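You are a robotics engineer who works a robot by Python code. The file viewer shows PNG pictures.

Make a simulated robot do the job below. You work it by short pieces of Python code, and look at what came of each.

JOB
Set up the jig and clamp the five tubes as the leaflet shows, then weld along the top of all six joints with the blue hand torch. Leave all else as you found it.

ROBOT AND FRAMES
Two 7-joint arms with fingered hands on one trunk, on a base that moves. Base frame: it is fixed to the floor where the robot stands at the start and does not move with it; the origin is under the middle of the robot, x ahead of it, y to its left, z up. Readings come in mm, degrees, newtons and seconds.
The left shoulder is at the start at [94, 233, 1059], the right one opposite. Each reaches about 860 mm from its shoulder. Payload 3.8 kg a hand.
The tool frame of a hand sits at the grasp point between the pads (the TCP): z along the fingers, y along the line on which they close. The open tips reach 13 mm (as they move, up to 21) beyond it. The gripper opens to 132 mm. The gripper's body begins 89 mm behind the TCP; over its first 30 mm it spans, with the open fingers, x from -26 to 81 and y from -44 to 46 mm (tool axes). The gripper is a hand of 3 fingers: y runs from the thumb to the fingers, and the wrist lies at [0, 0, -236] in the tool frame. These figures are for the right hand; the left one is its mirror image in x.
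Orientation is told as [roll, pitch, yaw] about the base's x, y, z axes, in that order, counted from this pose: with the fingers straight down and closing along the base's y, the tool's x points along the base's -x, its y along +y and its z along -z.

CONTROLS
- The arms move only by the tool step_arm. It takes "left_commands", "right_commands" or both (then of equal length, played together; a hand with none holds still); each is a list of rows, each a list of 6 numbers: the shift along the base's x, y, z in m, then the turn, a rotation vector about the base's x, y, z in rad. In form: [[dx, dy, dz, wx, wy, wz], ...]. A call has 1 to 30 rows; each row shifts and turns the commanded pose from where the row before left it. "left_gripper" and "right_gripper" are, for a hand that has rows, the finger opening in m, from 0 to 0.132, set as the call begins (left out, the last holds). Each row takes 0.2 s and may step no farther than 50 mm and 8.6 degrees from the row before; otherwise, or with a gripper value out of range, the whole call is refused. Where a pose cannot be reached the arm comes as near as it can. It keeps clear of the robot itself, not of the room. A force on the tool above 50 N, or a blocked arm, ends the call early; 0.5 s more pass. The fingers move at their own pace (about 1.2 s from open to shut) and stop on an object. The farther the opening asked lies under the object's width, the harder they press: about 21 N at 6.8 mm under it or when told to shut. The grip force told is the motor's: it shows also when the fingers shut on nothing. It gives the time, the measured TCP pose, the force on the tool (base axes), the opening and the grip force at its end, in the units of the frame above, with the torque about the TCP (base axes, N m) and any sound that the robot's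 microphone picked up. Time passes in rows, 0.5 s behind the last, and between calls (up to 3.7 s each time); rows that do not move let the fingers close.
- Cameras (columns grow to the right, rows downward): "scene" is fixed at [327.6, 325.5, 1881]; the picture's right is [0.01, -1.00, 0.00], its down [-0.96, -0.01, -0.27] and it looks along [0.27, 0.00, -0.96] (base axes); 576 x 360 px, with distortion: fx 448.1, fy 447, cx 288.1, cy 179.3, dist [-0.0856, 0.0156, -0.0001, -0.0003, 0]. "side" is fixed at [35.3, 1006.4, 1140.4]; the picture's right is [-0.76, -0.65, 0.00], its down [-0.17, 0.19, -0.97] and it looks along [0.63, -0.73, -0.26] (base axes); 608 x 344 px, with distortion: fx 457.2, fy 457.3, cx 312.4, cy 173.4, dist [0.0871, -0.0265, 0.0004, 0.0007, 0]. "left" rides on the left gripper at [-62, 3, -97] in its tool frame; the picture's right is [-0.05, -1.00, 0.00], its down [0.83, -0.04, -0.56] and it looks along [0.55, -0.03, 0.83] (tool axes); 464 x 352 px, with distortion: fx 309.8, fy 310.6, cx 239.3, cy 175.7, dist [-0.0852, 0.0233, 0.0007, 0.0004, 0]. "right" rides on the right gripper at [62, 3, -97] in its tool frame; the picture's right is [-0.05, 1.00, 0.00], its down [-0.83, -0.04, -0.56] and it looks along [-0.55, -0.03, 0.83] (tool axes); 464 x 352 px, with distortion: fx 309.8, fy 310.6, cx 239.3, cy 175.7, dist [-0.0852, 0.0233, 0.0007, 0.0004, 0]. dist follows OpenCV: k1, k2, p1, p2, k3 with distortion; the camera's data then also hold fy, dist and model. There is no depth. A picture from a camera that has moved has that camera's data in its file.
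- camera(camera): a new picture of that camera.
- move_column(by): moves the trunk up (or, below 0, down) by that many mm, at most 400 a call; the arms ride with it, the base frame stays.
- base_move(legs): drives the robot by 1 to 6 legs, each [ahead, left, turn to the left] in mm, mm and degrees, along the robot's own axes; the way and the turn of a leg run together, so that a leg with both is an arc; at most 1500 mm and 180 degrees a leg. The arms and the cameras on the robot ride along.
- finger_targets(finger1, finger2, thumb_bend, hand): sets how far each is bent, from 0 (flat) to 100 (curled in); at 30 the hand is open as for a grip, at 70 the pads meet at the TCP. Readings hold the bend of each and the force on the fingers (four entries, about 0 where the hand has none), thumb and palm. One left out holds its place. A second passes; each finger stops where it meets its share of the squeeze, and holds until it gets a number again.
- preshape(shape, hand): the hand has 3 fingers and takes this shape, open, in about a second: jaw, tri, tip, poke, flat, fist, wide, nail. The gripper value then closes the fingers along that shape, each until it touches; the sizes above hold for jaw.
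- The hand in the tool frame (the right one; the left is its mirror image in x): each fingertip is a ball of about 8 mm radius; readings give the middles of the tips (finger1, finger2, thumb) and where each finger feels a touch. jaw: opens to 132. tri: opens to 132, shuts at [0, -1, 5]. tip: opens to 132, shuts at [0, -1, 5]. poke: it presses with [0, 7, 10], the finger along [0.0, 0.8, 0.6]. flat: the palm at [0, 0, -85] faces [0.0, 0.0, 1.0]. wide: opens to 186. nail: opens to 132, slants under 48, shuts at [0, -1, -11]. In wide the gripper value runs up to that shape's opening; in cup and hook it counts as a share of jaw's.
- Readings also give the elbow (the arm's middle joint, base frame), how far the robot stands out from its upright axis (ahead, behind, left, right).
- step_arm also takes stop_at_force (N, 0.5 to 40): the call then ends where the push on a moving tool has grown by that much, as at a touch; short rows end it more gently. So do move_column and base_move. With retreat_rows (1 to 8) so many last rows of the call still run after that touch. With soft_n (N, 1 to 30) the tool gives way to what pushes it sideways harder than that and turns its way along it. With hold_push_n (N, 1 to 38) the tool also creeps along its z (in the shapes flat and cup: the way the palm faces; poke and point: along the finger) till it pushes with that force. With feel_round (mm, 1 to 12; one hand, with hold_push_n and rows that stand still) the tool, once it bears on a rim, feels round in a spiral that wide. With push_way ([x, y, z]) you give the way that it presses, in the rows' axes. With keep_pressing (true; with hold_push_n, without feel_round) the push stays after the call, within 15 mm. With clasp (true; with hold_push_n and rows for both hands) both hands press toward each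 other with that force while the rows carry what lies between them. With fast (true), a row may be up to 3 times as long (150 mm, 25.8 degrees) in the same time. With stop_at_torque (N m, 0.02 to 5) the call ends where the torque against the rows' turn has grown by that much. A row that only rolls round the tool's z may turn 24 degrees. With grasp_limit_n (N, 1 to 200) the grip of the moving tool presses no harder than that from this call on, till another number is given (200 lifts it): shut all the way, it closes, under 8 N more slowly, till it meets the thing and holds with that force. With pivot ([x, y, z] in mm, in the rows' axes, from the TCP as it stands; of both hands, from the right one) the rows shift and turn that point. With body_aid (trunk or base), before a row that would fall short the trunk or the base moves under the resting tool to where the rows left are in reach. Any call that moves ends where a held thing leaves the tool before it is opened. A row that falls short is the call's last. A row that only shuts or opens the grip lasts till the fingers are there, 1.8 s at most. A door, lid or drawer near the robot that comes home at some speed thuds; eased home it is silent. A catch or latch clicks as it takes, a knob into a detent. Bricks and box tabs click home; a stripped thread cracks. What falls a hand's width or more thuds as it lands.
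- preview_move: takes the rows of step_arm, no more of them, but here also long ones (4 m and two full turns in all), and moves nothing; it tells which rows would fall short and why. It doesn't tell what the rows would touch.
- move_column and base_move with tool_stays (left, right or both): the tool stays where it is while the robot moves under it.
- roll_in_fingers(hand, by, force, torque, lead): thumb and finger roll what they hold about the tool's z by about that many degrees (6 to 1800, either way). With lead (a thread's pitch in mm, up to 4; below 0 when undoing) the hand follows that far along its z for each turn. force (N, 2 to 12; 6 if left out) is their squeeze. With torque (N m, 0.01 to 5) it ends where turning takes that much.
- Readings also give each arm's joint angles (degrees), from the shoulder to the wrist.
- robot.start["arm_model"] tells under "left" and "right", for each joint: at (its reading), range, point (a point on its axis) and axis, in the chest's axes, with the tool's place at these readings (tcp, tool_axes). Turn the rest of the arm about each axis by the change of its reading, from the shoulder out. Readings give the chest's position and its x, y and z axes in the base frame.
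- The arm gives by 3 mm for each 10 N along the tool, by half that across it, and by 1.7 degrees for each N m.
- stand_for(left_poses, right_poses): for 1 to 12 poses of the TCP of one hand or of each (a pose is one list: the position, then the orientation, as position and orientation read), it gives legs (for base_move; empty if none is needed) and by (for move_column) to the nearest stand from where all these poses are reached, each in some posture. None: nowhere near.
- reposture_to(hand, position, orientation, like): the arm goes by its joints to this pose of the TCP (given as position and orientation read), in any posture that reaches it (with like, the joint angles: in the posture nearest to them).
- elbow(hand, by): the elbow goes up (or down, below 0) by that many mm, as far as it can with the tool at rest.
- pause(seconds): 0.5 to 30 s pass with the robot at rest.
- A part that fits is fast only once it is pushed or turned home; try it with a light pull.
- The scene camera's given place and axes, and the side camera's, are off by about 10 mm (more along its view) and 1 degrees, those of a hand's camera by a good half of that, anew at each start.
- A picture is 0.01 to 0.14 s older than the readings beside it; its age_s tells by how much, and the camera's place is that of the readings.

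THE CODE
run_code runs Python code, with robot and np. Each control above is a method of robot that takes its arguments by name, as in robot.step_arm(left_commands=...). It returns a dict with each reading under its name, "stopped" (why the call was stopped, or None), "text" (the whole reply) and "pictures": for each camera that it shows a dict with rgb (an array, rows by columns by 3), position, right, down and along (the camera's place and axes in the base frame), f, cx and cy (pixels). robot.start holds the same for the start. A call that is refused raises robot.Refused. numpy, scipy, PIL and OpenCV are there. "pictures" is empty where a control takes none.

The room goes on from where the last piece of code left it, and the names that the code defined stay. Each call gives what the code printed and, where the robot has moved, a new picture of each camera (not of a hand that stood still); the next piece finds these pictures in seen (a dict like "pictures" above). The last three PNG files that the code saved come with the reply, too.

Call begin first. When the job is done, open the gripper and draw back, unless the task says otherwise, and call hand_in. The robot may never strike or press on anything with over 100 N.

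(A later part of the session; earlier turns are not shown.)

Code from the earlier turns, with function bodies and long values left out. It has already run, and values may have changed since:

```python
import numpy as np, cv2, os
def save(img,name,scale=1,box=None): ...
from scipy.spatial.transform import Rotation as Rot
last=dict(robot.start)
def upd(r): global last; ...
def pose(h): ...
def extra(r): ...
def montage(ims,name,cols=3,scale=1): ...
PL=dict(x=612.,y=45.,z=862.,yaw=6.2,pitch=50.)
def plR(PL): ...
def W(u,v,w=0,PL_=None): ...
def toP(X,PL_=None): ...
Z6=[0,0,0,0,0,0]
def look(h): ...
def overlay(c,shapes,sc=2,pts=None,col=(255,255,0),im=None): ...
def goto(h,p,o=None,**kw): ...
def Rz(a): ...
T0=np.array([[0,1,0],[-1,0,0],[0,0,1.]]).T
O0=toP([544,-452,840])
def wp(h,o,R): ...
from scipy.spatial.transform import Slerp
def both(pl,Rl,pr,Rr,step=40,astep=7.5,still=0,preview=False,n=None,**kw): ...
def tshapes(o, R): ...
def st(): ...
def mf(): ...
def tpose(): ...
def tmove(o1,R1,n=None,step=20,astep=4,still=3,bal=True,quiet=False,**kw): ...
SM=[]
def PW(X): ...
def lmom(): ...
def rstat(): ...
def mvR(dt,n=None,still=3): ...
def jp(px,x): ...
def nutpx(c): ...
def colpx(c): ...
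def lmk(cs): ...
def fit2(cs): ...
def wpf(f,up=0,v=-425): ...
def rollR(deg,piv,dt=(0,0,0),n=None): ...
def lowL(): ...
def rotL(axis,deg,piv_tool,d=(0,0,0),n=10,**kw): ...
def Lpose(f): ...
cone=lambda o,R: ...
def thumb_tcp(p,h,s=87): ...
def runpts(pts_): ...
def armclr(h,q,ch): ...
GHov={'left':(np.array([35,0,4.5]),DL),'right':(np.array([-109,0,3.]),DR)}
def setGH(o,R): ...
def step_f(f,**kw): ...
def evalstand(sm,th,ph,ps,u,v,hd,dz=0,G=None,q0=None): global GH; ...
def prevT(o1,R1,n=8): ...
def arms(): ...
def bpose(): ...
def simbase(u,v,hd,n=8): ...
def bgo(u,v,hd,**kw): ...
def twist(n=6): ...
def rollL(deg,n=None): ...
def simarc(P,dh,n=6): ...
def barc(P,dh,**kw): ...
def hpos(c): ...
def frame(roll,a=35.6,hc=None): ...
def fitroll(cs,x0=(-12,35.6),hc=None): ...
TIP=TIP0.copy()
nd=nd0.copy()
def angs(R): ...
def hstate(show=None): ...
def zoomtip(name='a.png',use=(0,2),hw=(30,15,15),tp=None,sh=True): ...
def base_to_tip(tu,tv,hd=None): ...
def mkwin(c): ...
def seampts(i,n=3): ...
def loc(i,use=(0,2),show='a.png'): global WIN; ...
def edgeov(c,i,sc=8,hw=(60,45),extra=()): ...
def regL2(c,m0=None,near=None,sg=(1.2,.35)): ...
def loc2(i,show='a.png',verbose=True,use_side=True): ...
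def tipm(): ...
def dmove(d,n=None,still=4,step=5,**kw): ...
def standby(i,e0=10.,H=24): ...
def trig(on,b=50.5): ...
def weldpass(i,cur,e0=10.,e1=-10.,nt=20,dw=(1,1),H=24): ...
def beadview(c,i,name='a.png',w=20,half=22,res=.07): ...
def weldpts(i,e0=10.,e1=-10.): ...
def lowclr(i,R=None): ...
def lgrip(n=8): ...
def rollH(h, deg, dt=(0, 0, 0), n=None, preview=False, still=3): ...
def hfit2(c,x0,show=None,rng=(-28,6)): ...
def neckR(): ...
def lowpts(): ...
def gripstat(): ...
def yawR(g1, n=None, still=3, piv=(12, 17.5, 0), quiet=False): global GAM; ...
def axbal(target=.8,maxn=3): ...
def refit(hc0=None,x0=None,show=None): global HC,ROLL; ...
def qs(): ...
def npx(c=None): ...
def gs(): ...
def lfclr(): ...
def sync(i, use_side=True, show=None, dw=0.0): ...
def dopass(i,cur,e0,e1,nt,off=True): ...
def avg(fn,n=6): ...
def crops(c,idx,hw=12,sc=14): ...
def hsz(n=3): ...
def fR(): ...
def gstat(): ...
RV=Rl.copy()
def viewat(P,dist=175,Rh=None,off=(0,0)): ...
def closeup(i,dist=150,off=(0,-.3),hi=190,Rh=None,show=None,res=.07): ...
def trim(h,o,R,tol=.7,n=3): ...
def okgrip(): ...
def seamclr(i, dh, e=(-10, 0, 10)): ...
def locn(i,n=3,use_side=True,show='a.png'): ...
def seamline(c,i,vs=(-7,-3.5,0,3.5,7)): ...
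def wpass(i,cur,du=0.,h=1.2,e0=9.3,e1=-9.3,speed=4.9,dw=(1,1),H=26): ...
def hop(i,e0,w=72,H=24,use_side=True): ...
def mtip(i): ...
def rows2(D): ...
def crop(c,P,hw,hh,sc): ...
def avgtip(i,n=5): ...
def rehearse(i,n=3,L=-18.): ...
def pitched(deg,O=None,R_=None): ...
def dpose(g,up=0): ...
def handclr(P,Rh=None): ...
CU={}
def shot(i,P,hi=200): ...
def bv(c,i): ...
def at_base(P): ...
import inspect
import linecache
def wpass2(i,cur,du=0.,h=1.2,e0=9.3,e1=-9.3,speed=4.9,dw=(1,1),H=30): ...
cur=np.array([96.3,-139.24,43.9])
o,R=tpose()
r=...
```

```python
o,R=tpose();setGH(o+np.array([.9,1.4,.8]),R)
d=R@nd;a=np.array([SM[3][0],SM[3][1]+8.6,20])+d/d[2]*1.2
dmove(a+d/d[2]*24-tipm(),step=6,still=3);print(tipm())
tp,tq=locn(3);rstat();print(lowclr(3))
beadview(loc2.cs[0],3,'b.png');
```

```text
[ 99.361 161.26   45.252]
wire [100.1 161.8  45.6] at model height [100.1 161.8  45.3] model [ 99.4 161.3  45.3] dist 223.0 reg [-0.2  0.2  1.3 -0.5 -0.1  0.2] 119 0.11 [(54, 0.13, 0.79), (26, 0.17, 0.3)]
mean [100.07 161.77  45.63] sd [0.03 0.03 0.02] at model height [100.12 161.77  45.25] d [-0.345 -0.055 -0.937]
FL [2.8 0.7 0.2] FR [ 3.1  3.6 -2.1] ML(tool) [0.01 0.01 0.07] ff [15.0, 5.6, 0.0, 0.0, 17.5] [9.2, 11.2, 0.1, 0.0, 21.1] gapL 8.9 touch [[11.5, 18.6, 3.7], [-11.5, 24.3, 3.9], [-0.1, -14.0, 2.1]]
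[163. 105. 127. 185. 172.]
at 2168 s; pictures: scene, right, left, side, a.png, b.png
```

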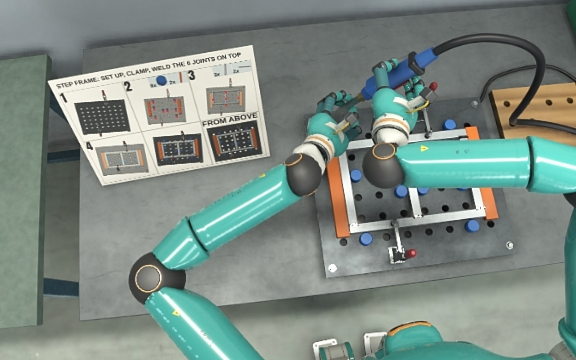

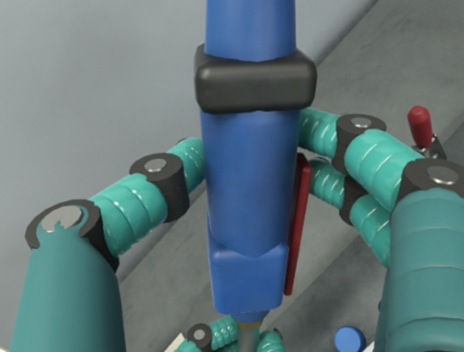

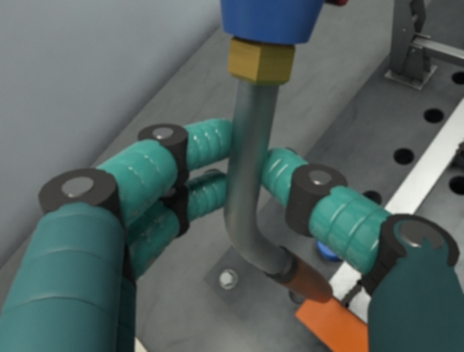

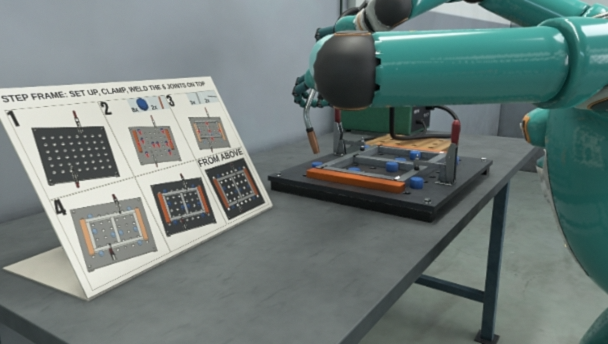

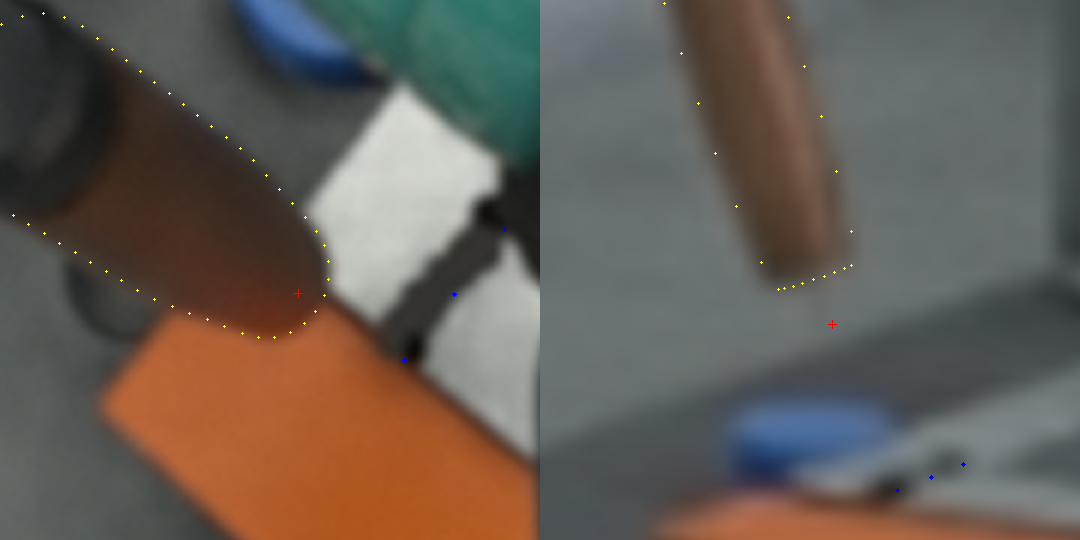

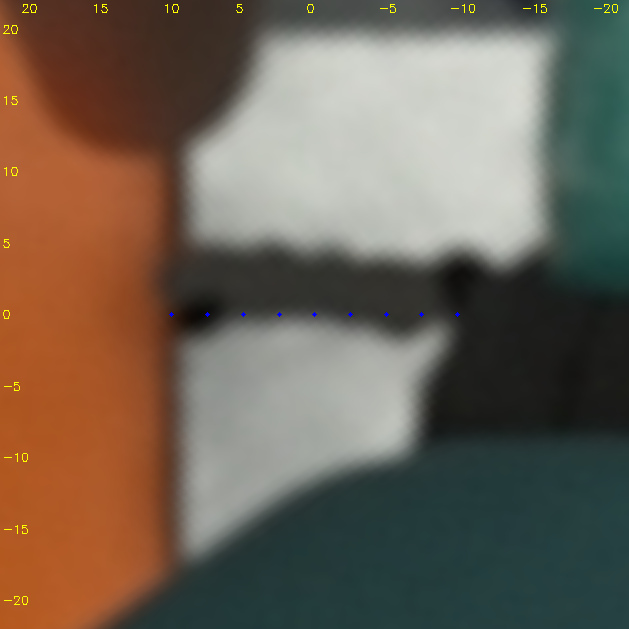

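```python
def wpass3(i,cur,du=0.,h=1.2,e0=9.3,e1=-9.3,speed=4.9,dw=(1,1),H=30):
    o,R=tpose();d=R@nd;up=d/d[2];off=up*h
    a=np.array([SM[i][0]+du,SM[i][1]+e0,20])+off;b=np.array([SM[i][0]+du,SM[i][1]+e1,20])+off
    nt=int(round(abs(e1-e0)/speed/.2));d0=a-np.array(cur)
    D=[d0*.5,d0*.5]+[np.zeros(3)]*dw[0]+[(b-a)/nt]*nt+[np.zeros(3)]*dw[1]+[up*H*.7,up*H*.3]
    assert len(D)<=30
    rows=[list(np.r_[plR(PL)@x/1000,0,0,0]) for x in D];t0=last['time_s'];m0=tipm()
    r=upd(robot.step_arm(left_commands=rows,right_commands=rows))
    print('pass',len(rows),'rows',round(r['time_s']-t0,1),'s',r['stopped'],extra(r),'end error',(tipm()-m0+cur-(b+up*H)).round(1),last['right_finger forces'][:5],npx())
    ims=[]
    for k in range(4):
        c=regL2(look('left'),near=np.array(SM[i]))[0];ims.append(beadview(c,i,None,half=18,res=.08))
        if k<3: upd(robot.pause(seconds=(1.5,2,3)[k]))
    montage(ims,'b.png',4);return r
cur=np.array([100.1,161.77,45.5])
r=wpass3(3,cur,du=-.4,e0=8.0,e1=-9.0);gstat()
```

```text
pass 23 rows 5.1 s None  end error [-0.8 -1.7 -0.2] [14.9, 5.8, 0.1, 0.0, 17.2] [323.  292.5]
   npx [323.  292.6] hsz (array([ 60.2, 112. , 205.1, 293.4, 205.9, 294.3]), np.float64(51.8)) FRtool [-4.8  3.3  2.1] bend [60.0, 56.0, 63.0] touchL [3.2 3.1 3.1]
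at 2179 s; pictures: scene, right, left, side, b.png
```

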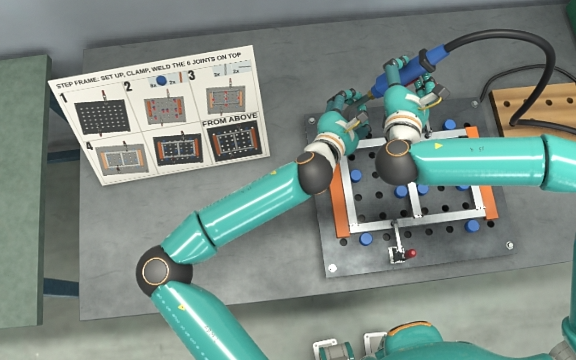

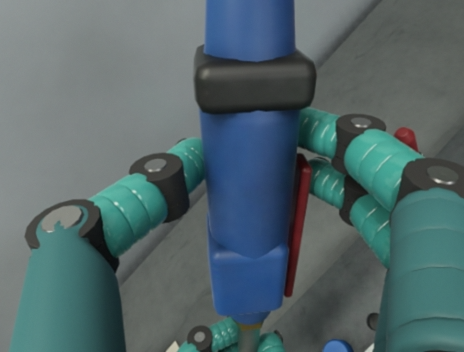

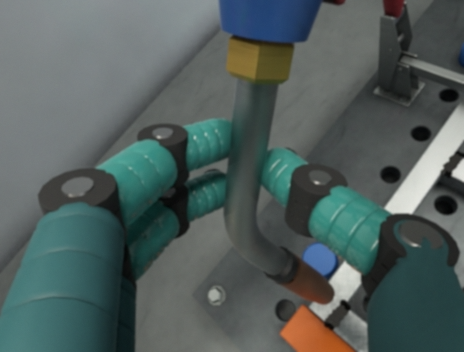

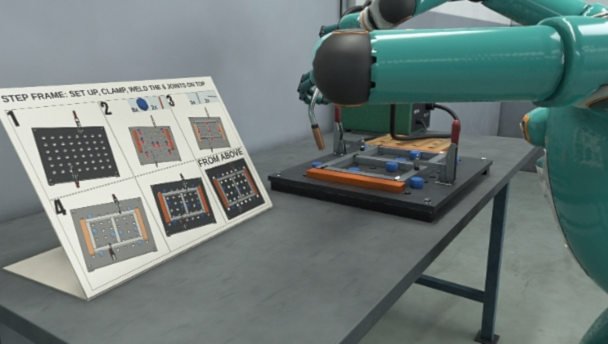

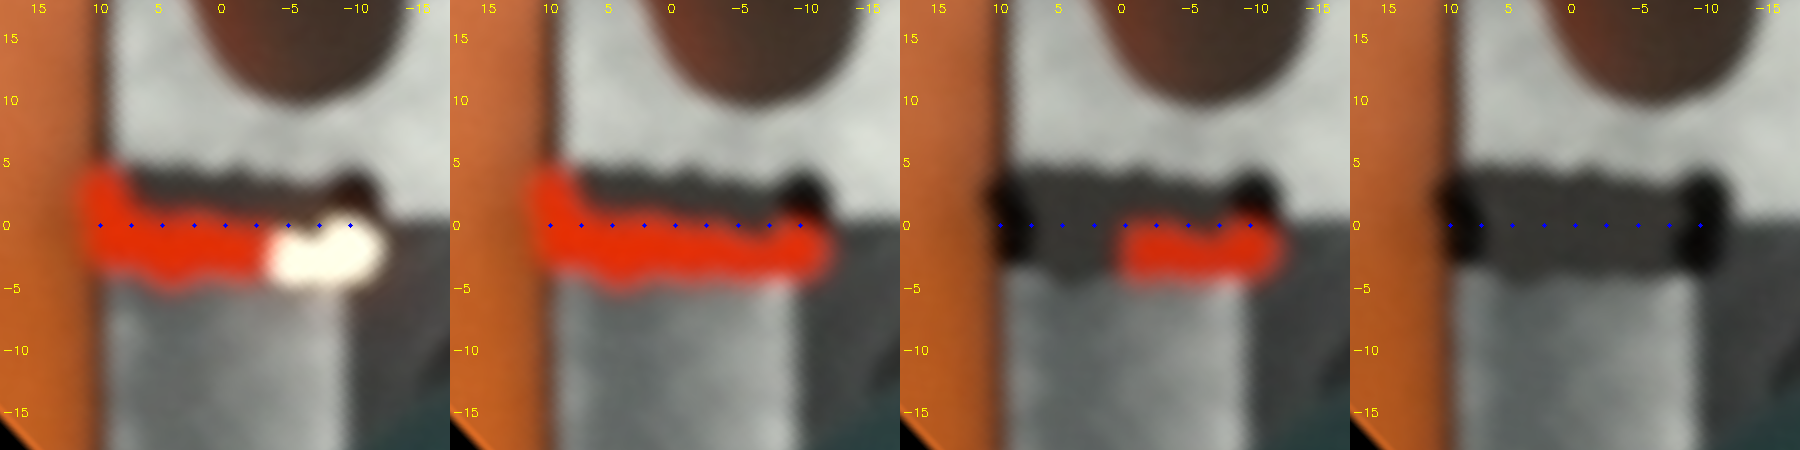

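```python
o,R=tpose();tmove(o+[-10,0,125-tipm()[2]],R,step=7,quiet=True);print(tipm(),bpose())
m=simbase(-570,-215,1.,n=16)
if m>30:
    r=bgo(-570,-215,1.);gstat()
    m=simbase(-705,-500,.7,n=16)
    if m>30 and okgrip() and not r['stopped']:
        bgo(-690,-260,.7);gstat()
        bgo(-705,-500,.7);gstat()
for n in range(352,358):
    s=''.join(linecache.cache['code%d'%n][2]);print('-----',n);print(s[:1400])
```

```text
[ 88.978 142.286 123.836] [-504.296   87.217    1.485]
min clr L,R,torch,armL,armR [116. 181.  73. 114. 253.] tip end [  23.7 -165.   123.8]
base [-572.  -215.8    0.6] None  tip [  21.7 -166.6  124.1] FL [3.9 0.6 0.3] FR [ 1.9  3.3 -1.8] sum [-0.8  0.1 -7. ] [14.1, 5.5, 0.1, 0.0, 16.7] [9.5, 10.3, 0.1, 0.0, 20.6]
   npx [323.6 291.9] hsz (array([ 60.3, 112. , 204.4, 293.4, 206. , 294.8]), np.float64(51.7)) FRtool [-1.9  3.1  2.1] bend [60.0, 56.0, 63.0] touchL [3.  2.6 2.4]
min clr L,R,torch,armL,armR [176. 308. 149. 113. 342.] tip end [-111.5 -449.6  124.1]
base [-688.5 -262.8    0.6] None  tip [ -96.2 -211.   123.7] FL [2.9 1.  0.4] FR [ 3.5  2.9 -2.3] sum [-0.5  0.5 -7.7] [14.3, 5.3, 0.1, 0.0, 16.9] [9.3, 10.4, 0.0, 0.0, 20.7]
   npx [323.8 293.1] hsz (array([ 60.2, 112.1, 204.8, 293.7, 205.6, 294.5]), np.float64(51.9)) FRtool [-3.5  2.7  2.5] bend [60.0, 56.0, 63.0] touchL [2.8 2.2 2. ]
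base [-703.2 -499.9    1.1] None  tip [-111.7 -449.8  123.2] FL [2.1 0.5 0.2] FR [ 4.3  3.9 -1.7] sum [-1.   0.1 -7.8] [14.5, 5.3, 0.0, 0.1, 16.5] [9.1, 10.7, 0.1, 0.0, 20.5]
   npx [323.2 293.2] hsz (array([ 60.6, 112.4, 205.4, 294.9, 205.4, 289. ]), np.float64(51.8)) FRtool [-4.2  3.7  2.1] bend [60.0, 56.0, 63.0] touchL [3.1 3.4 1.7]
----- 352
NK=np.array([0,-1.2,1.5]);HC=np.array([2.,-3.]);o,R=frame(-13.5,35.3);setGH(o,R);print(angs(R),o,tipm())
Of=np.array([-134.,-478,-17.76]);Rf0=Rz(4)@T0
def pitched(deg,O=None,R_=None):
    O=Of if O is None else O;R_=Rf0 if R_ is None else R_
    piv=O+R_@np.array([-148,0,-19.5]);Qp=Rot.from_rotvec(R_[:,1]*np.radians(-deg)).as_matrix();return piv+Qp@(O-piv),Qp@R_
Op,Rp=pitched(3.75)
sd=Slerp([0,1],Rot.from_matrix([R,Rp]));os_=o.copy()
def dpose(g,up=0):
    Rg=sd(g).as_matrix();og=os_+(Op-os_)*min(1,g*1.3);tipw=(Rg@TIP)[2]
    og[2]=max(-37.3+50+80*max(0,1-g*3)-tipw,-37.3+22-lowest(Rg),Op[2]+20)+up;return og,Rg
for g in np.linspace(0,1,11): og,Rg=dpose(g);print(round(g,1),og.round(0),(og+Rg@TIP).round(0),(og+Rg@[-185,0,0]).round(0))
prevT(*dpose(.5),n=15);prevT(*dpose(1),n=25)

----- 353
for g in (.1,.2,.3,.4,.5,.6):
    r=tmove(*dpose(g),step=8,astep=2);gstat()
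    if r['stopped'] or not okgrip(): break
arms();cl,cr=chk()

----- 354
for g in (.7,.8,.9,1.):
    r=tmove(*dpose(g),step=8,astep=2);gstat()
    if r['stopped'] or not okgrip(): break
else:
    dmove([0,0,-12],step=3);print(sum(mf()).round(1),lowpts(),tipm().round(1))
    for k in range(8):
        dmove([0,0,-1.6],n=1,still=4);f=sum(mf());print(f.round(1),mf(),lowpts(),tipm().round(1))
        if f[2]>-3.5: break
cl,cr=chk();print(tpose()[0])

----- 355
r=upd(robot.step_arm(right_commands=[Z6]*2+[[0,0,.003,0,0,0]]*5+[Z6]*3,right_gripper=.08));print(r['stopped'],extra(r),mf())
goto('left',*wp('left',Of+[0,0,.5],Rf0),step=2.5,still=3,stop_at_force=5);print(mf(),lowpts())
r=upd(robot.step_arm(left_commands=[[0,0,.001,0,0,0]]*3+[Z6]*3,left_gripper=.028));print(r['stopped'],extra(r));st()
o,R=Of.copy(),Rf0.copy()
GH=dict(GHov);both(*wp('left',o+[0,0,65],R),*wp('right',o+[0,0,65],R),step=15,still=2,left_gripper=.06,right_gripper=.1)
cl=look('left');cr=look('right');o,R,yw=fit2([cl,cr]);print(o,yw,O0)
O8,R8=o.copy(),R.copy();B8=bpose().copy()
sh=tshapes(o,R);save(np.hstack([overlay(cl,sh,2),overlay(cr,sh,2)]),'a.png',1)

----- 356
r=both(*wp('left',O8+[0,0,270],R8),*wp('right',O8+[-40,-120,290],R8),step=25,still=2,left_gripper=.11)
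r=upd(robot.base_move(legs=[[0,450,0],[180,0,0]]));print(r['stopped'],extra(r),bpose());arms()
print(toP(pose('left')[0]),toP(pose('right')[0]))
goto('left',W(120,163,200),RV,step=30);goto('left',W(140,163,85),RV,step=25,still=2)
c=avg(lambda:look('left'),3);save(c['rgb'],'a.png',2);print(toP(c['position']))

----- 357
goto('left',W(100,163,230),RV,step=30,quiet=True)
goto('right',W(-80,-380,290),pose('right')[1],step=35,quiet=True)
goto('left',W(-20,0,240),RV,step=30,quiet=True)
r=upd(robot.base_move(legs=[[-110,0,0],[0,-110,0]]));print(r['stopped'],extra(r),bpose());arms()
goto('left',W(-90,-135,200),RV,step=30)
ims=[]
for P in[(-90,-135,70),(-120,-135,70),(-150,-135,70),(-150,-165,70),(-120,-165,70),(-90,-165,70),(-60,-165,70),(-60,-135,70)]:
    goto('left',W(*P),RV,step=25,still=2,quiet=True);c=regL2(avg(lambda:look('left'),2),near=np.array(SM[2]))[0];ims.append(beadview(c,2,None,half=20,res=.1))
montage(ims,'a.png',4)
at 2193 s; pictures: scene, right, left, side
```

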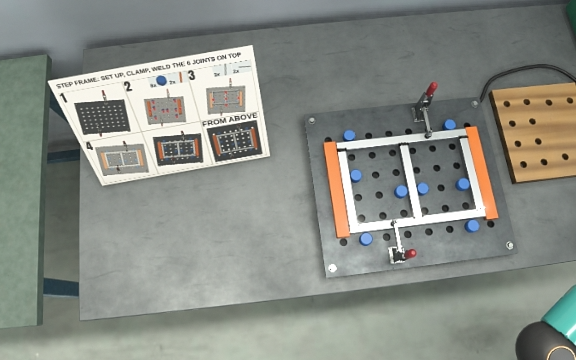

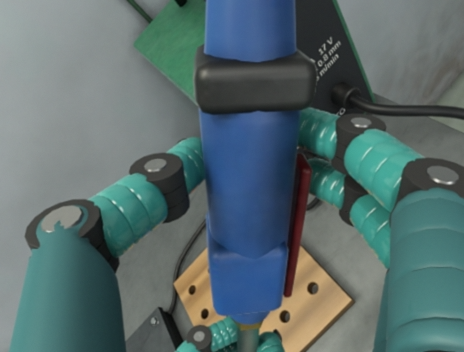

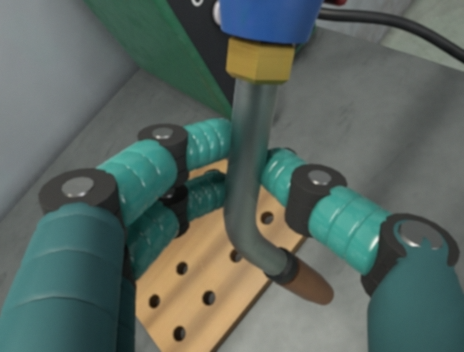

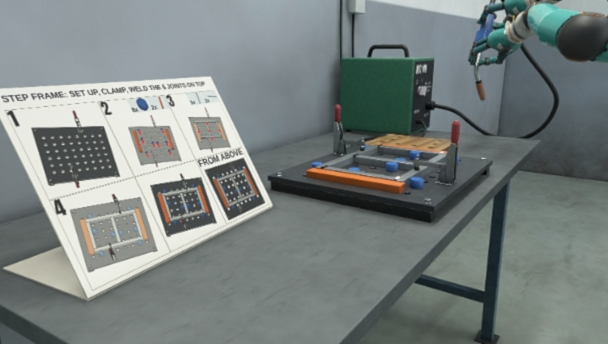

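```python
NK=np.array([0,-1.2,2.0]);HC=np.array([2.,-3.])
for k in range(2):
    x,e,n=fitroll([look('left')],(-16,35.3));print(x,e,n,npx())
o,R=frame(-16.5,35.0);setGH(o,R);print(angs(R),o,tipm())
Of=np.array([-135.,-482,-17.76]);Rf0=Rz(3)@T0
Op,Rp=pitched(3.75)
sd=Slerp([0,1],Rot.from_matrix([R,Rp]));os_=o.copy()
for g in np.linspace(0,1,6): og,Rg=dpose(g);print(round(g,1),og.round(0),(og+Rg@TIP).round(0),(og+Rg@[-185,0,0]).round(0))
prevT(*dpose(.5),n=15);prevT(*dpose(1),n=25)
```

```text
[-19.412  32.341] 0.33749601864054285 [48] [323.2 293.4]
[-19.429  32.344] 0.31355689609575704 [48] [323.2 293.4]
[ 55.2  18.8 -20.9] [ -76.426 -486.677  272.946] [-115.822 -447.18   123.497]
0.0 [ -76. -487.  242.] [-116. -447.   93.] [ -68. -603.  386.]
0.2 [ -92. -486.  175.] [-155. -419.   45.] [ -68. -625.  295.]
0.4 [-107. -485.  115.] [-188. -393.   13.] [ -74. -644.  205.]
0.6 [-122. -484.   81.] [-211. -371.   13.] [ -89. -657.  137.]
0.8 [-135. -484.   42.] [-223. -354.   13.] [-110. -666.   64.]
1.0 [-135. -484.   12.] [-214. -345.   21.] [-125. -668.   -0.]
every row is in reach
left fingertips at the last pose, as now bent (base frame): [[573.0, -424.0, 946.0], [565.0, -403.0, 936.0], [548.0, -423.0, 939.0]]
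right fingertips at the last pose, as now bent (base frame): [[589.0, -561.0, 988.0], [575.0, -543.0, 976.0], [620.0, -530.0, 1000.0]]
every row is in reach
left fingertips at the last pose, as now bent (base frame): [[554.0, -425.0, 864.0], [549.0, -401.0, 866.0], [530.0, -418.0, 873.0]]
right fingertips at the last pose, as now bent (base frame): [[546.0, -567.0, 855.0], [534.0, -545.0, 858.0], [587.0, -546.0, 855.0]]
at 2193 s; pictures: scene, side
```

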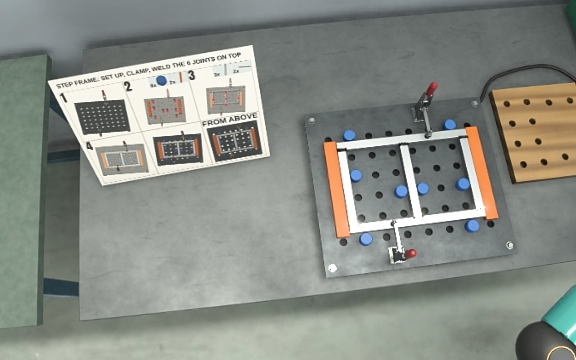

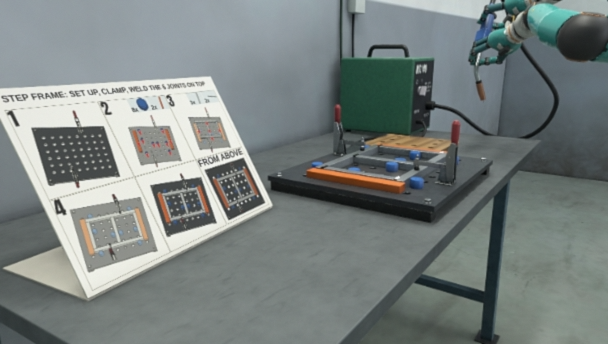

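```python
for g in (.1,.2,.3,.4,.5,.6,.7,.8,.9,1.):
    r=tmove(*dpose(g),step=8,astep=2);gstat()
    if r['stopped'] or not okgrip(): break
else:
    dmove([0,0,-12],step=3);print(sum(mf()).round(1),lowpts(),tipm().round(1))
    for k in range(8):
        dmove([0,0,-1.6],n=1,still=4);f=sum(mf());print(f.round(1),mf(),lowpts(),tipm().round(1))
        if f[2]>-3.5: break
print(tpose()[0])
```

```text
o [ -83.  -485.9  208.6] tip [-135.4 -432.4   67.7] rel [-0.4 -0.7 -1. ] FL [ 1.6  1.  -0.3] FR [ 4.3  4.  -3.2] sum [-0.3 -0.4 -8.5] None  [14.6, 5.4, 0.1, 0.0, 16.6] [9.0, 10.6, 0.0, 0.0, 20.3]
   npx [322.6 293.9] hsz (array([ 60.7, 112.5, 205.2, 295.2, 205.4, 288.9]), np.float64(51.8)) FRtool [-4.3  3.7  3.5] bend [60.0, 56.0, 63.0] touchL [2.6 3.5 1.8]
o [ -92.  -485.8  175.1] tip [-155.9 -419.2   45. ] rel [-0.5 -0.6 -0.2] FL [3.6 1.  0.1] FR [ 1.3  3.6 -4. ] sum [-0.5 -0.3 -7.7] None  [15.1, 5.0, 0.1, 0.0, 16.5] [9.0, 10.5, 0.0, 0.1, 20.1]
   npx [323.  295.1] hsz (array([ 59. , 110.7, 205.2, 294.7, 205.3, 294.5]), np.float64(51.6)) FRtool [-1.3  3.3  4.2] bend [60.0, 56.0, 63.0] touchL [3.4 2.6 2.8]
o [ -99.3 -485.8  136.2] tip [-172.2 -405.8   19.1] rel [-0.2 -3.9 -3.1] FL [4.8 1.  0.1] FR [-0.4  3.3 -4.8] sum [-0.4 -0.1 -7.7] None  [15.0, 5.2, 0.1, 0.0, 16.7] [8.8, 10.6, 0.0, 0.0, 20.3]
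   npx [322.8 296.4] hsz (array([ 58.3, 109.8, 205.3, 294.2, 205. , 293.8]), np.float64(51.5)) FRtool [0.4 3.  5. ] bend [60.0, 56.0, 63.0] touchL [3.  4.  1.5]
o [-107.2 -485.6  115.7] tip [-187.8 -393.8   13.2] rel [-1.1 -2.6 -2.5] FL [ 3.9  0.6 -0.1] FR [-1.   3.6 -5.3] sum [-0.4 -1.  -7.4] None  [14.7, 5.5, 0.1, 0.1, 16.5] [9.6, 10.0, 0.1, 0.1, 19.9]
   npx [325.7 296.3] hsz (array([ 58.7, 110. , 204.6, 293.3, 205.5, 294. ]), np.float64(51.3)) FRtool [1.  3.3 5.4] bend [60.0, 56.0, 63.0] touchL [2.3 3.2 2.2]
o [-114.2 -483.6   99.7] tip [-199.9 -380.    13.8] rel [-1.6  1.3 -1.3] FL [ 2.8  0.9 -0.1] FR [-0.2  2.6 -6.4] sum [-0.1 -0.5 -7.8] None  [14.5, 5.3, 0.0, 0.0, 16.9] [9.2, 10.3, 0.1, 0.0, 20.1]
   npx [324.3 296.3] hsz (array([ 58.1, 109.3, 204.3, 292.4, 205.6, 293.5]), np.float64(51.2)) FRtool [0.2 2.3 6.5] bend [61.0, 57.0, 63.0] touchL [4.  3.5 1.9]
o [-122.8 -484.7   80. ] tip [-212.5 -371.6   12.2] rel [-0.  -0.6 -2.5] FL [ 2.4  0.7 -0.3] FR [-0.4  1.6 -6.4] sum [ 0.3 -0.1 -7.4] None  [14.5, 4.9, 0.0, 0.0, 17.1] [9.2, 10.2, 0.0, 0.0, 19.9]
   npx [325.1 295.6] hsz (array([ 58.3, 109.6, 204. , 292.4, 208.1, 293.2]), np.float64(51.3)) FRtool [0.4 1.3 6.5] bend [61.0, 57.0, 63.0] touchL [2.4 3.2 1.8]
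o [-128.4 -485.6   61.5] tip [-218.4 -363.6   11.9] rel [-1.1  0.8 -0.6] FL [ 2.2  1.  -0.6] FR [-0.4  1.1 -6.1] sum [-0.3  0.2 -7.2] None  [14.4, 5.3, 0.0, 0.0, 18.4] [9.6, 9.5, 0.0, 0.0, 19.8]
   npx [324.1 295.7] hsz (array([ 58.2, 109.6, 203.3, 291.9, 209.2, 293.3]), np.float64(51.4)) FRtool [0.5 0.8 6.1] bend [61.0, 57.0, 63.0] touchL [3.9 3.3 2.6]
o [-135.4 -481.6   43.4] tip [-223.6 -351.9   14.3] rel [-1.3 -0.6 -1.9] FL [ 1.2  0.5 -1.2] FR [-1.   0.4 -6.3] sum [ 0.6 -0.5 -7.6] None  [14.4, 5.1, 0.0, 0.0, 18.5] [10.0, 9.4, 0.1, 0.0, 20.1]
   npx [325.4 294.5] hsz (array([ 58.7, 109.9, 203.3, 291.9, 209.8, 293.1]), np.float64(51.2)) FRtool [1.  0.2 6.3] bend [61.0, 57.0, 63.0] touchL [3.2 2.5 2.4]
o [-135.1 -484.6   22.9] tip [-219.8 -349.8   12.7] rel [-0.1 -1.3 -1.4] FL [ 1.3  1.  -1.1] FR [-0.9  0.  -6. ] sum [-0.4  0.3 -7.2] None  [14.2, 4.9, 0.0, 0.0, 18.5] [10.2, 9.2, 0.0, 0.0, 19.8]
   npx [325.5 294.8] hsz (array([ 59. , 110.3, 201.9, 291. , 205.7, 293. ]), np.float64(51.2)) FRtool [ 1.  -0.2  5.9] bend [61.0, 57.0, 63.0] touchL [3.  3.1 2.4]
o [-134.4 -483.6   12.2] tip [-213.1 -345.2   21.6] rel [-0.9 -2.2  1.3] FL [-0.1  1.5 -1.9] FR [-0.9 -1.2 -4.9] sum [-0.2 -0.6 -6.8] None  [14.0, 4.4, 0.0, 0.0, 18.8] [9.5, 9.6, 0.0, 0.0, 19.7]
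   npx [324.3 293.1] hsz (array([ 60.3, 111.4, 200.7, 290.4, 204.6, 291.8]), np.float64(51.1)) FRtool [ 1.  -1.4  4.8] bend [61.0, 57.0, 63.0] touchL [3.  3.2 1.7]
[-0.1  0.2 -6. ] ([[24, 27, 32], [14, 17, 14]], 15) [-212.6 -345.6    9.3]
[ 0.   0.1 -6.4] (array([-0.92, -0.08, -2.6 ]), array([ 0.93,  0.19, -3.75])) ([[23, 25, 30], [13, 16, 14]], 14) [-213.7 -344.8    8.2]
[ 0.2  0.1 -5.8] (array([-0.86, -0.18, -2.11]), array([ 1.04,  0.25, -3.7 ])) ([[21, 23, 28], [12, 15, 13]], 13) [-213.3 -345.3    6.6]
[ 0.2  0.2 -6.1] (array([-0.94,  0.35, -2.49]), array([ 1.1 , -0.11, -3.62])) ([[19, 21, 27], [10, 13, 11]], 11) [-213.2 -345.     4.9]
[ 0.1  0.7 -5.7] (array([-0.86,  0.26, -2.39]), array([ 0.91,  0.41, -3.32])) ([[19, 21, 26], [8, 11, 9]], 10) [-212.2 -345.     3.8]
[ 0.3 -0.  -5.9] (array([-0.38, -0.04, -2.53]), array([ 0.7 ,  0.01, -3.39])) ([[16, 18, 24], [7, 10, 8]], 8) [-212.8 -344.4    1.8]
[-0.4  0.1 -5. ] (array([-0.58,  0.05, -2.75]), array([ 0.21,  0.01, -2.26])) ([[16, 18, 24], [5, 8, 6]], 7) [-212.2 -344.8    0.9]
[ 0.7  0.5 -2.7] (array([-1.12,  0.59, -3.23]), array([ 1.82, -0.05,  0.5 ])) ([[11, 14, 19], [5, 8, 5]], 5) [-213.8 -344.5   -1.8]
[-134.948 -482.921  -11.038]
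at 2221 s; pictures: scene, right, left, side
```

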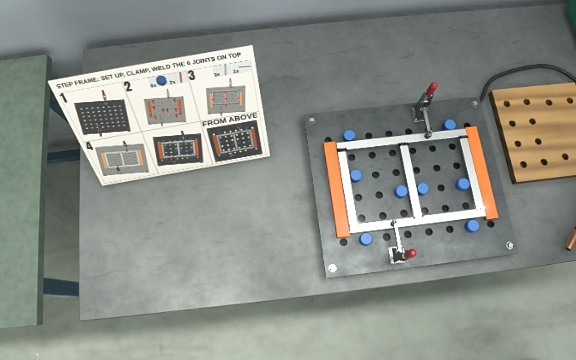

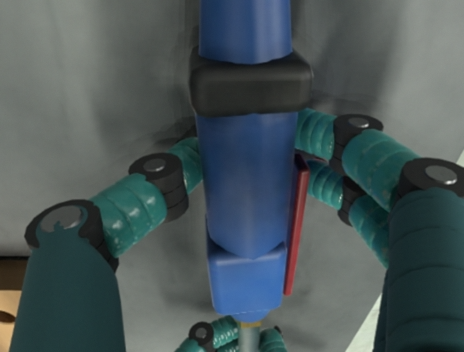

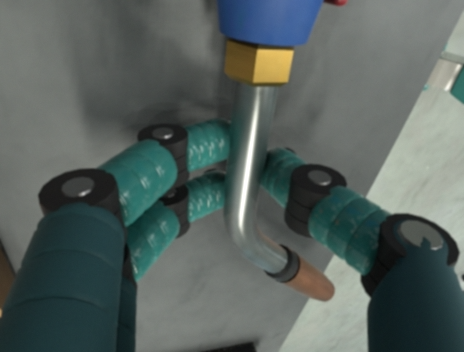

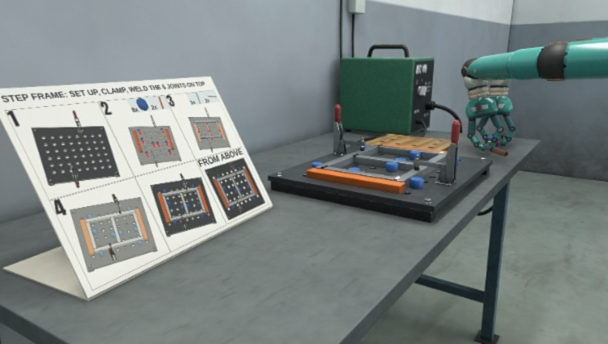

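```python
r=upd(robot.step_arm(right_commands=[Z6]*2+[[0,0,.003,0,0,0]]*5+[Z6]*3,right_gripper=.08));print(r['stopped'],extra(r),mf())
goto('left',*wp('left',Of+[0,0,.5],Rf0),step=2.5,still=3,stop_at_force=5);print(mf(),lowpts())
r=upd(robot.step_arm(left_commands=[[0,0,.001,0,0,0]]*3+[Z6]*3,left_gripper=.028));print(r['stopped'],extra(r));st()
o,R=Of.copy(),Rf0.copy()
GH=dict(GHov);both(*wp('left',o+[0,0,65],R),*wp('right',o+[0,0,65],R),step=15,still=2,left_gripper=.06,right_gripper=.1)
cl=look('left');cr=look('right');o,R,yw=fit2([cl,cr]);print(o,yw,O0)
O9,R9=o.copy(),R.copy()
sh=tshapes(o,R);save(np.hstack([overlay(cl,sh,2),overlay(cr,sh,2)]),'a.png',1)
```

```text
None  (array([ 0.11, -0.1 , -2.88]), array([-0.01,  0.03, -0.04]))
left p [542.8, -414.3, 844.4] o [-16.4, 0.8, -77.7] F [0.8, -1.6, -3.0] M [0.01, 0.01, 0.03] gap 8.6 gf 21.1 stop None t 2226.5
(array([ 0.11, -0.1 , -2.88]), array([-0.01,  0.03, -0.04])) ([[7, 9, 15], [20, 22, 17]], 9)
None 
t 2227.8 bend [46.0, 45.0, 45.0] ff [0.1, 0.0, 0.1, 0.1, 0.1, 0.0] tips [[11.9, 47.7, 4.8], [-11.8, 49.2, 4.4], [-0.2, -49.7, 4.2]] 
   FR [0.4, 0.3, -0.2] [0.03, -0.02, 0.0] FL [-0.2, -0.5, -0.7] [-0.01, 0.01, -0.05] gapL 27.9 0.1 [0.0, 0.0, 0.0, 0.0, 0.0, 0.0]
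err [1.5 1.1] None 
[-132.122 -482.027  -17.76 ] 3.4611861683128584 [-137.265 -485.152  -17.763]
at 2229 s; pictures: scene, right, left, side, a.png
```

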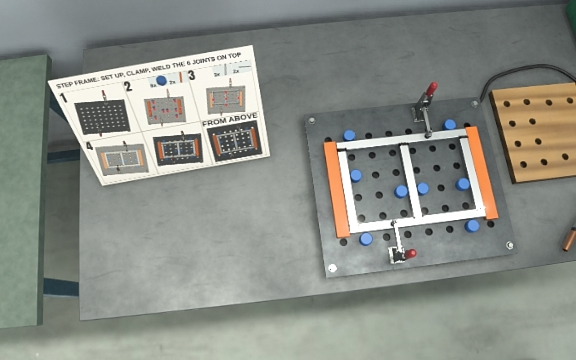

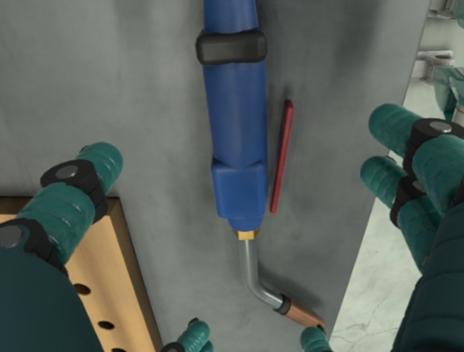

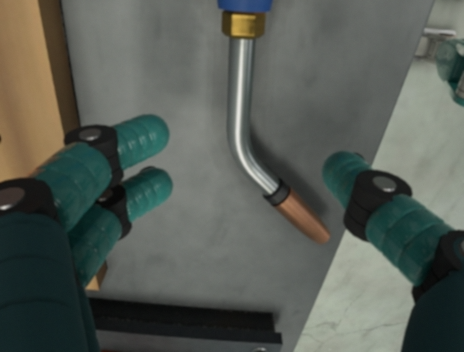

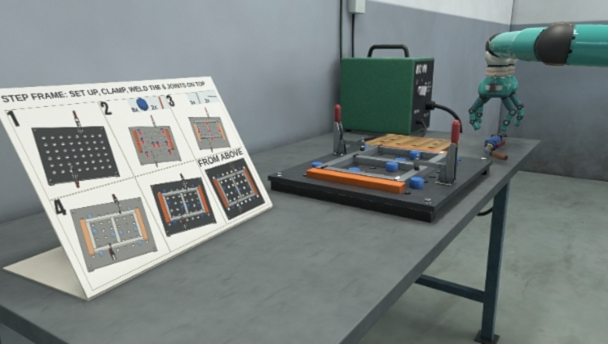

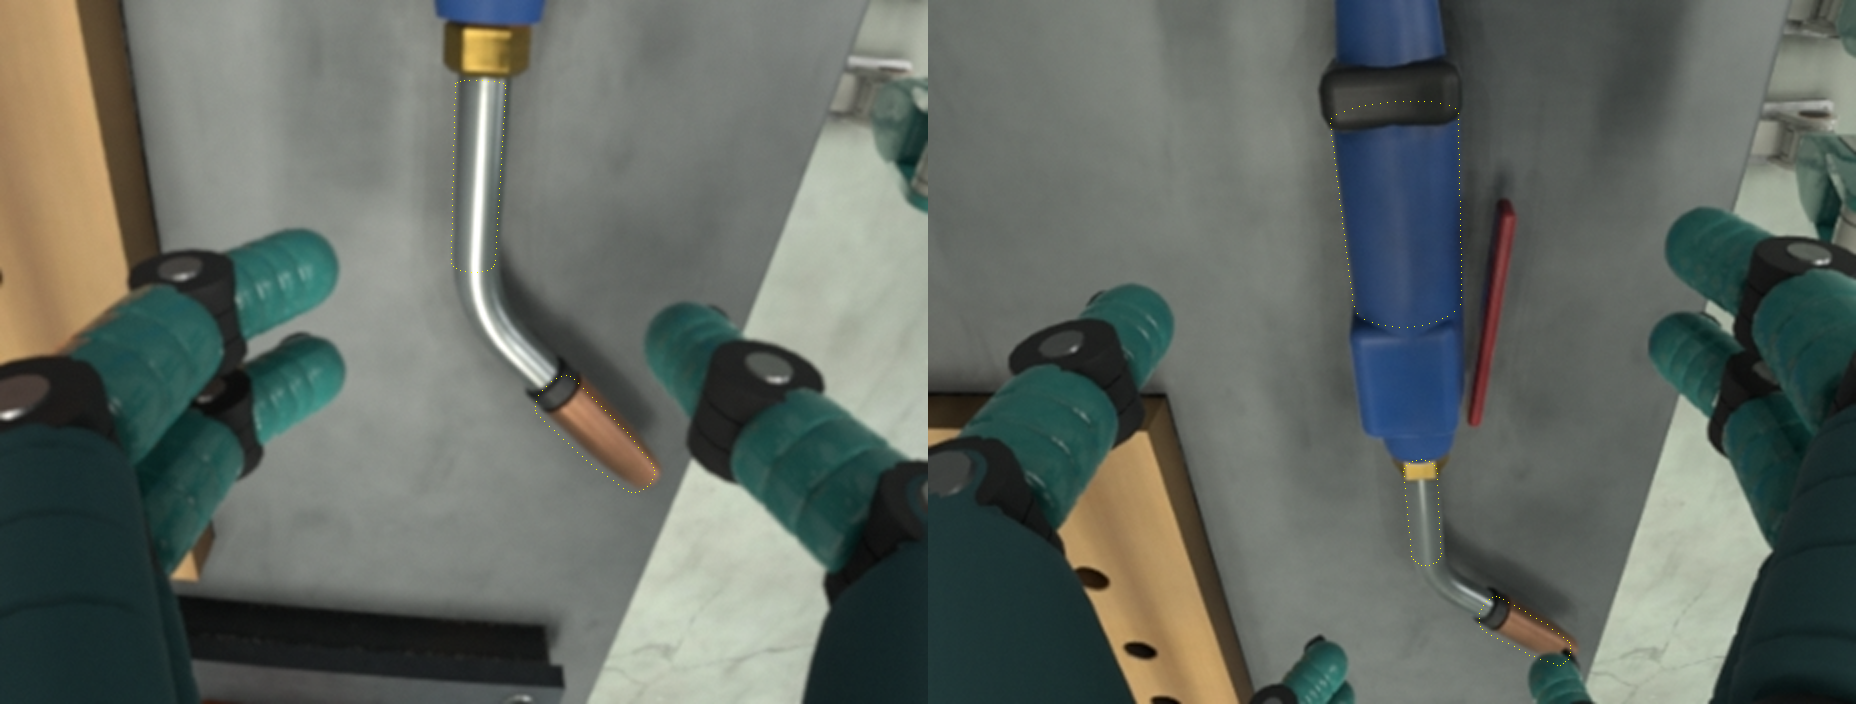

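```python
r=both(*wp('left',O9+[0,0,270],R9),*wp('right',O9+[-40,-120,290],R9),step=25,still=2,left_gripper=.11)
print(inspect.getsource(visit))
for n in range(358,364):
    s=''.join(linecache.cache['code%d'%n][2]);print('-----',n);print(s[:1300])
print(bpose(),toP(pose('left')[0]),toP(pose('right')[0]))
```

```text
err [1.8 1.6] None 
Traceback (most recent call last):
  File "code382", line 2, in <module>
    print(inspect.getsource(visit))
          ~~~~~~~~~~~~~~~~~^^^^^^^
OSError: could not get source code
at 2232 s; pictures: scene, right, left, side
```

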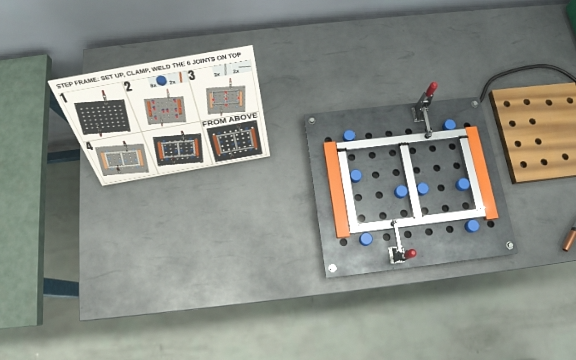

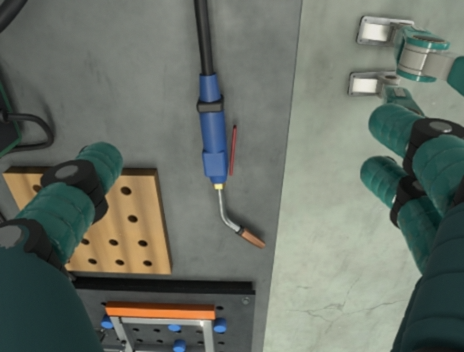

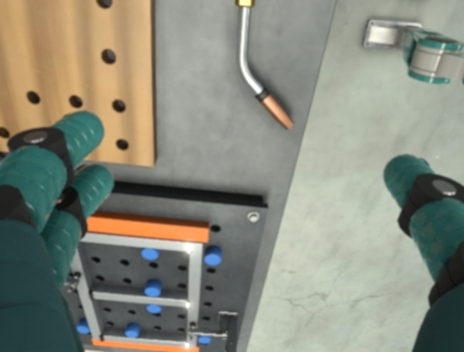

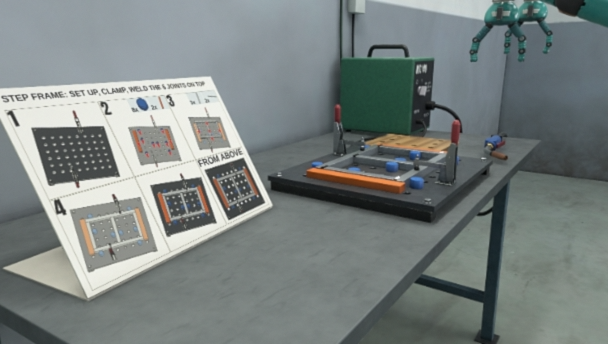

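```python
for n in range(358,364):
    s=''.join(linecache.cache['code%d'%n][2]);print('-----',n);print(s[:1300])
print(bpose(),toP(pose('left')[0]),toP(pose('right')[0]))
```

```text
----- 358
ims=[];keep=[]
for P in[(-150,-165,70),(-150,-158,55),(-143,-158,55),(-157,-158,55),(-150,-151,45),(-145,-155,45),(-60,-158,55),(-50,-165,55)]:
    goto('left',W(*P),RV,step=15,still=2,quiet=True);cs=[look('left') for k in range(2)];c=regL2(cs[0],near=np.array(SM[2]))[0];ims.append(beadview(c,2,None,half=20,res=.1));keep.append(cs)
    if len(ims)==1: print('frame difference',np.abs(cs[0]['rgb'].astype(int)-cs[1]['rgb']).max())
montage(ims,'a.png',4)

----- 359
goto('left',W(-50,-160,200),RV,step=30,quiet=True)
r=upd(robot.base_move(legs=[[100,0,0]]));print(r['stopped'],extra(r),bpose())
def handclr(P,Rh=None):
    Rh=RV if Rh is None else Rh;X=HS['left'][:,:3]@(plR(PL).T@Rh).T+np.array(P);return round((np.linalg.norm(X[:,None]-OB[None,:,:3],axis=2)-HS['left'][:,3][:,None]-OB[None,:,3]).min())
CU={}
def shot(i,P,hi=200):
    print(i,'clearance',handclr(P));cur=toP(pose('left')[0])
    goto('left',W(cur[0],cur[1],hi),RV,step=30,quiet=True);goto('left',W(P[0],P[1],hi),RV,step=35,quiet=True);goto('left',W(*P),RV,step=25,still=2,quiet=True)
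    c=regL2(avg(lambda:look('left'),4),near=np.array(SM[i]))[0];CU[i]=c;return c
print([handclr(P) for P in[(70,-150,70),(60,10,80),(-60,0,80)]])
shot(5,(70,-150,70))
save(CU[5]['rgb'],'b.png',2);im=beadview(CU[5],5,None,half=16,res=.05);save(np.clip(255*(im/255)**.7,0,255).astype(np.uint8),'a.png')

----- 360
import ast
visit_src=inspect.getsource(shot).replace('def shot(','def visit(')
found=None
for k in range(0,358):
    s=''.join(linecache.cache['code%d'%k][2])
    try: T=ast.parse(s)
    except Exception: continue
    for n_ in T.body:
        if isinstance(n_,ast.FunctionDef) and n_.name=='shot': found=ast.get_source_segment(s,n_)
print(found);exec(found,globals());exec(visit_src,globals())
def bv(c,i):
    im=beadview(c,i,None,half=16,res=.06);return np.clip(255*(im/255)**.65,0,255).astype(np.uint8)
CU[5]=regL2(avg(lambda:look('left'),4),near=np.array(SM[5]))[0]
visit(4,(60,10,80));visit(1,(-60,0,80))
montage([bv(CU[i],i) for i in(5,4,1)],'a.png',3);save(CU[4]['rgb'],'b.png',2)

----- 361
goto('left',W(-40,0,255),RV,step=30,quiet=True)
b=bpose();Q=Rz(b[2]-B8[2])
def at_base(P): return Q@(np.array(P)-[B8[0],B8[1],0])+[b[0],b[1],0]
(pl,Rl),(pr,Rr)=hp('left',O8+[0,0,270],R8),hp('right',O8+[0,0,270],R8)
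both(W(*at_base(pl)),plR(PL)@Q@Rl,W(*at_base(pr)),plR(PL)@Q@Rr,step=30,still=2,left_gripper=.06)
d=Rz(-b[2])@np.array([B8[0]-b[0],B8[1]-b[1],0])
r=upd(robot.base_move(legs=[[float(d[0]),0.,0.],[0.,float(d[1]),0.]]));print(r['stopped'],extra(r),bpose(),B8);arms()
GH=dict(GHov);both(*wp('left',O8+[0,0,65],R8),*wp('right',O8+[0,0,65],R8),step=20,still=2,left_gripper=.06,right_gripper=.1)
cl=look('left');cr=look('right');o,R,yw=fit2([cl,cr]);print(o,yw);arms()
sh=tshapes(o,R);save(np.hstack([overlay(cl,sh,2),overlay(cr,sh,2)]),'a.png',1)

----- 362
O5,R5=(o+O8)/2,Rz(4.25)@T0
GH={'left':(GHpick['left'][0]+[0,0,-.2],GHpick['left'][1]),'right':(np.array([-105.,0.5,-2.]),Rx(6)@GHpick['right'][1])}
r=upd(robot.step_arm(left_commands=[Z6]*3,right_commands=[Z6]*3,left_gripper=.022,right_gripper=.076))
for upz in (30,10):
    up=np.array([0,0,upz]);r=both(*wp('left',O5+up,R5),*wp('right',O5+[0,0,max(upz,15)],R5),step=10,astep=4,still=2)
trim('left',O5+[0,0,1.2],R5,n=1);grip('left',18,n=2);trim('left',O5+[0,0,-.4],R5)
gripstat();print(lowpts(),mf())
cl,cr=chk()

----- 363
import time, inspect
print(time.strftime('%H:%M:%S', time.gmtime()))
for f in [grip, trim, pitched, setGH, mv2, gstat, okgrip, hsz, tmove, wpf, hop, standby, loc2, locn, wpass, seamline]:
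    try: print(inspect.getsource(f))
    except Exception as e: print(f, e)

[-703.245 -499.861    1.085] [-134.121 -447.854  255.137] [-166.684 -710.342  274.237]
at 2232 s; pictures: none, as the robot has not moved
```

```python
r=upd(robot.base_move(legs=[[0,450,0],[180,0,0]]));print(r['stopped'],extra(r),bpose());arms()
print(toP(pose('left')[0]),toP(pose('right')[0]))
goto('left',W(120,163,200),RV,step=30);goto('left',W(140,163,85),RV,step=25,still=2)
c=avg(lambda:look('left'),4);CU[3]=regL2(c,near=np.array(SM[3]))[0];save(c['rgb'],'b.png',2)
goto('left',W(100,163,230),RV,step=30,quiet=True)
goto('right',W(-80,-380,290),pose('right')[1],step=35,quiet=True)
goto('left',W(-20,0,240),RV,step=30,quiet=True)
r=upd(robot.base_move(legs=[[0,-110,0]]));print(r['stopped'],extra(r),bpose());arms()
old5=CU[5]
visit(5,(70,-150,70))
montage([bv(CU[3],3),bv(CU[5],5),bv(old5,5)],'a.png',3)
```

```text
None  [-530.68   -46.646    0.985]
   qL [130.6, 36.4, -72.8, 55.9, 104.8, -107.6, 54.0] qR [129.6, 65.5, -75.9, 78.5, 110.4, -108.3, -137.4] armclr [227, 350] elbows [-161.  200.  394.] [-206. -445.  408.] clr [169. 203. 165.]
[ 39.909   2.558 255.737] [   7.073 -261.306  275.037]
left p [719.9, 224.1, 1057.1] o [0.2, 0.1, -71.9] F [0.8, -0.3, -0.5] M [0.0, 0.0, -0.02] gap 110.1 gf 0.0 stop None t 2241.2
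left p [738.2, 223.3, 943.6] o [0.2, 0.1, -71.9] F [-0.3, -0.8, 0.0] M [0.02, -0.01, -0.04] gap 110.1 gf 0.1 stop None t 2243.4
None  [-528.601 -159.976    0.885]
   qL [127.6, 44.0, -70.7, 78.5, 108.3, -104.6, 76.6] qR [127.9, 89.1, -72.4, 96.0, 114.6, -112.8, -141.8] armclr [202, 537] elbows [-162.  136.  393.] [-298. -649.  399.] clr [271. 356. 223.]
5 clearance 53
at 2254 s; pictures: scene, right, left, side, b.png, a.png
```

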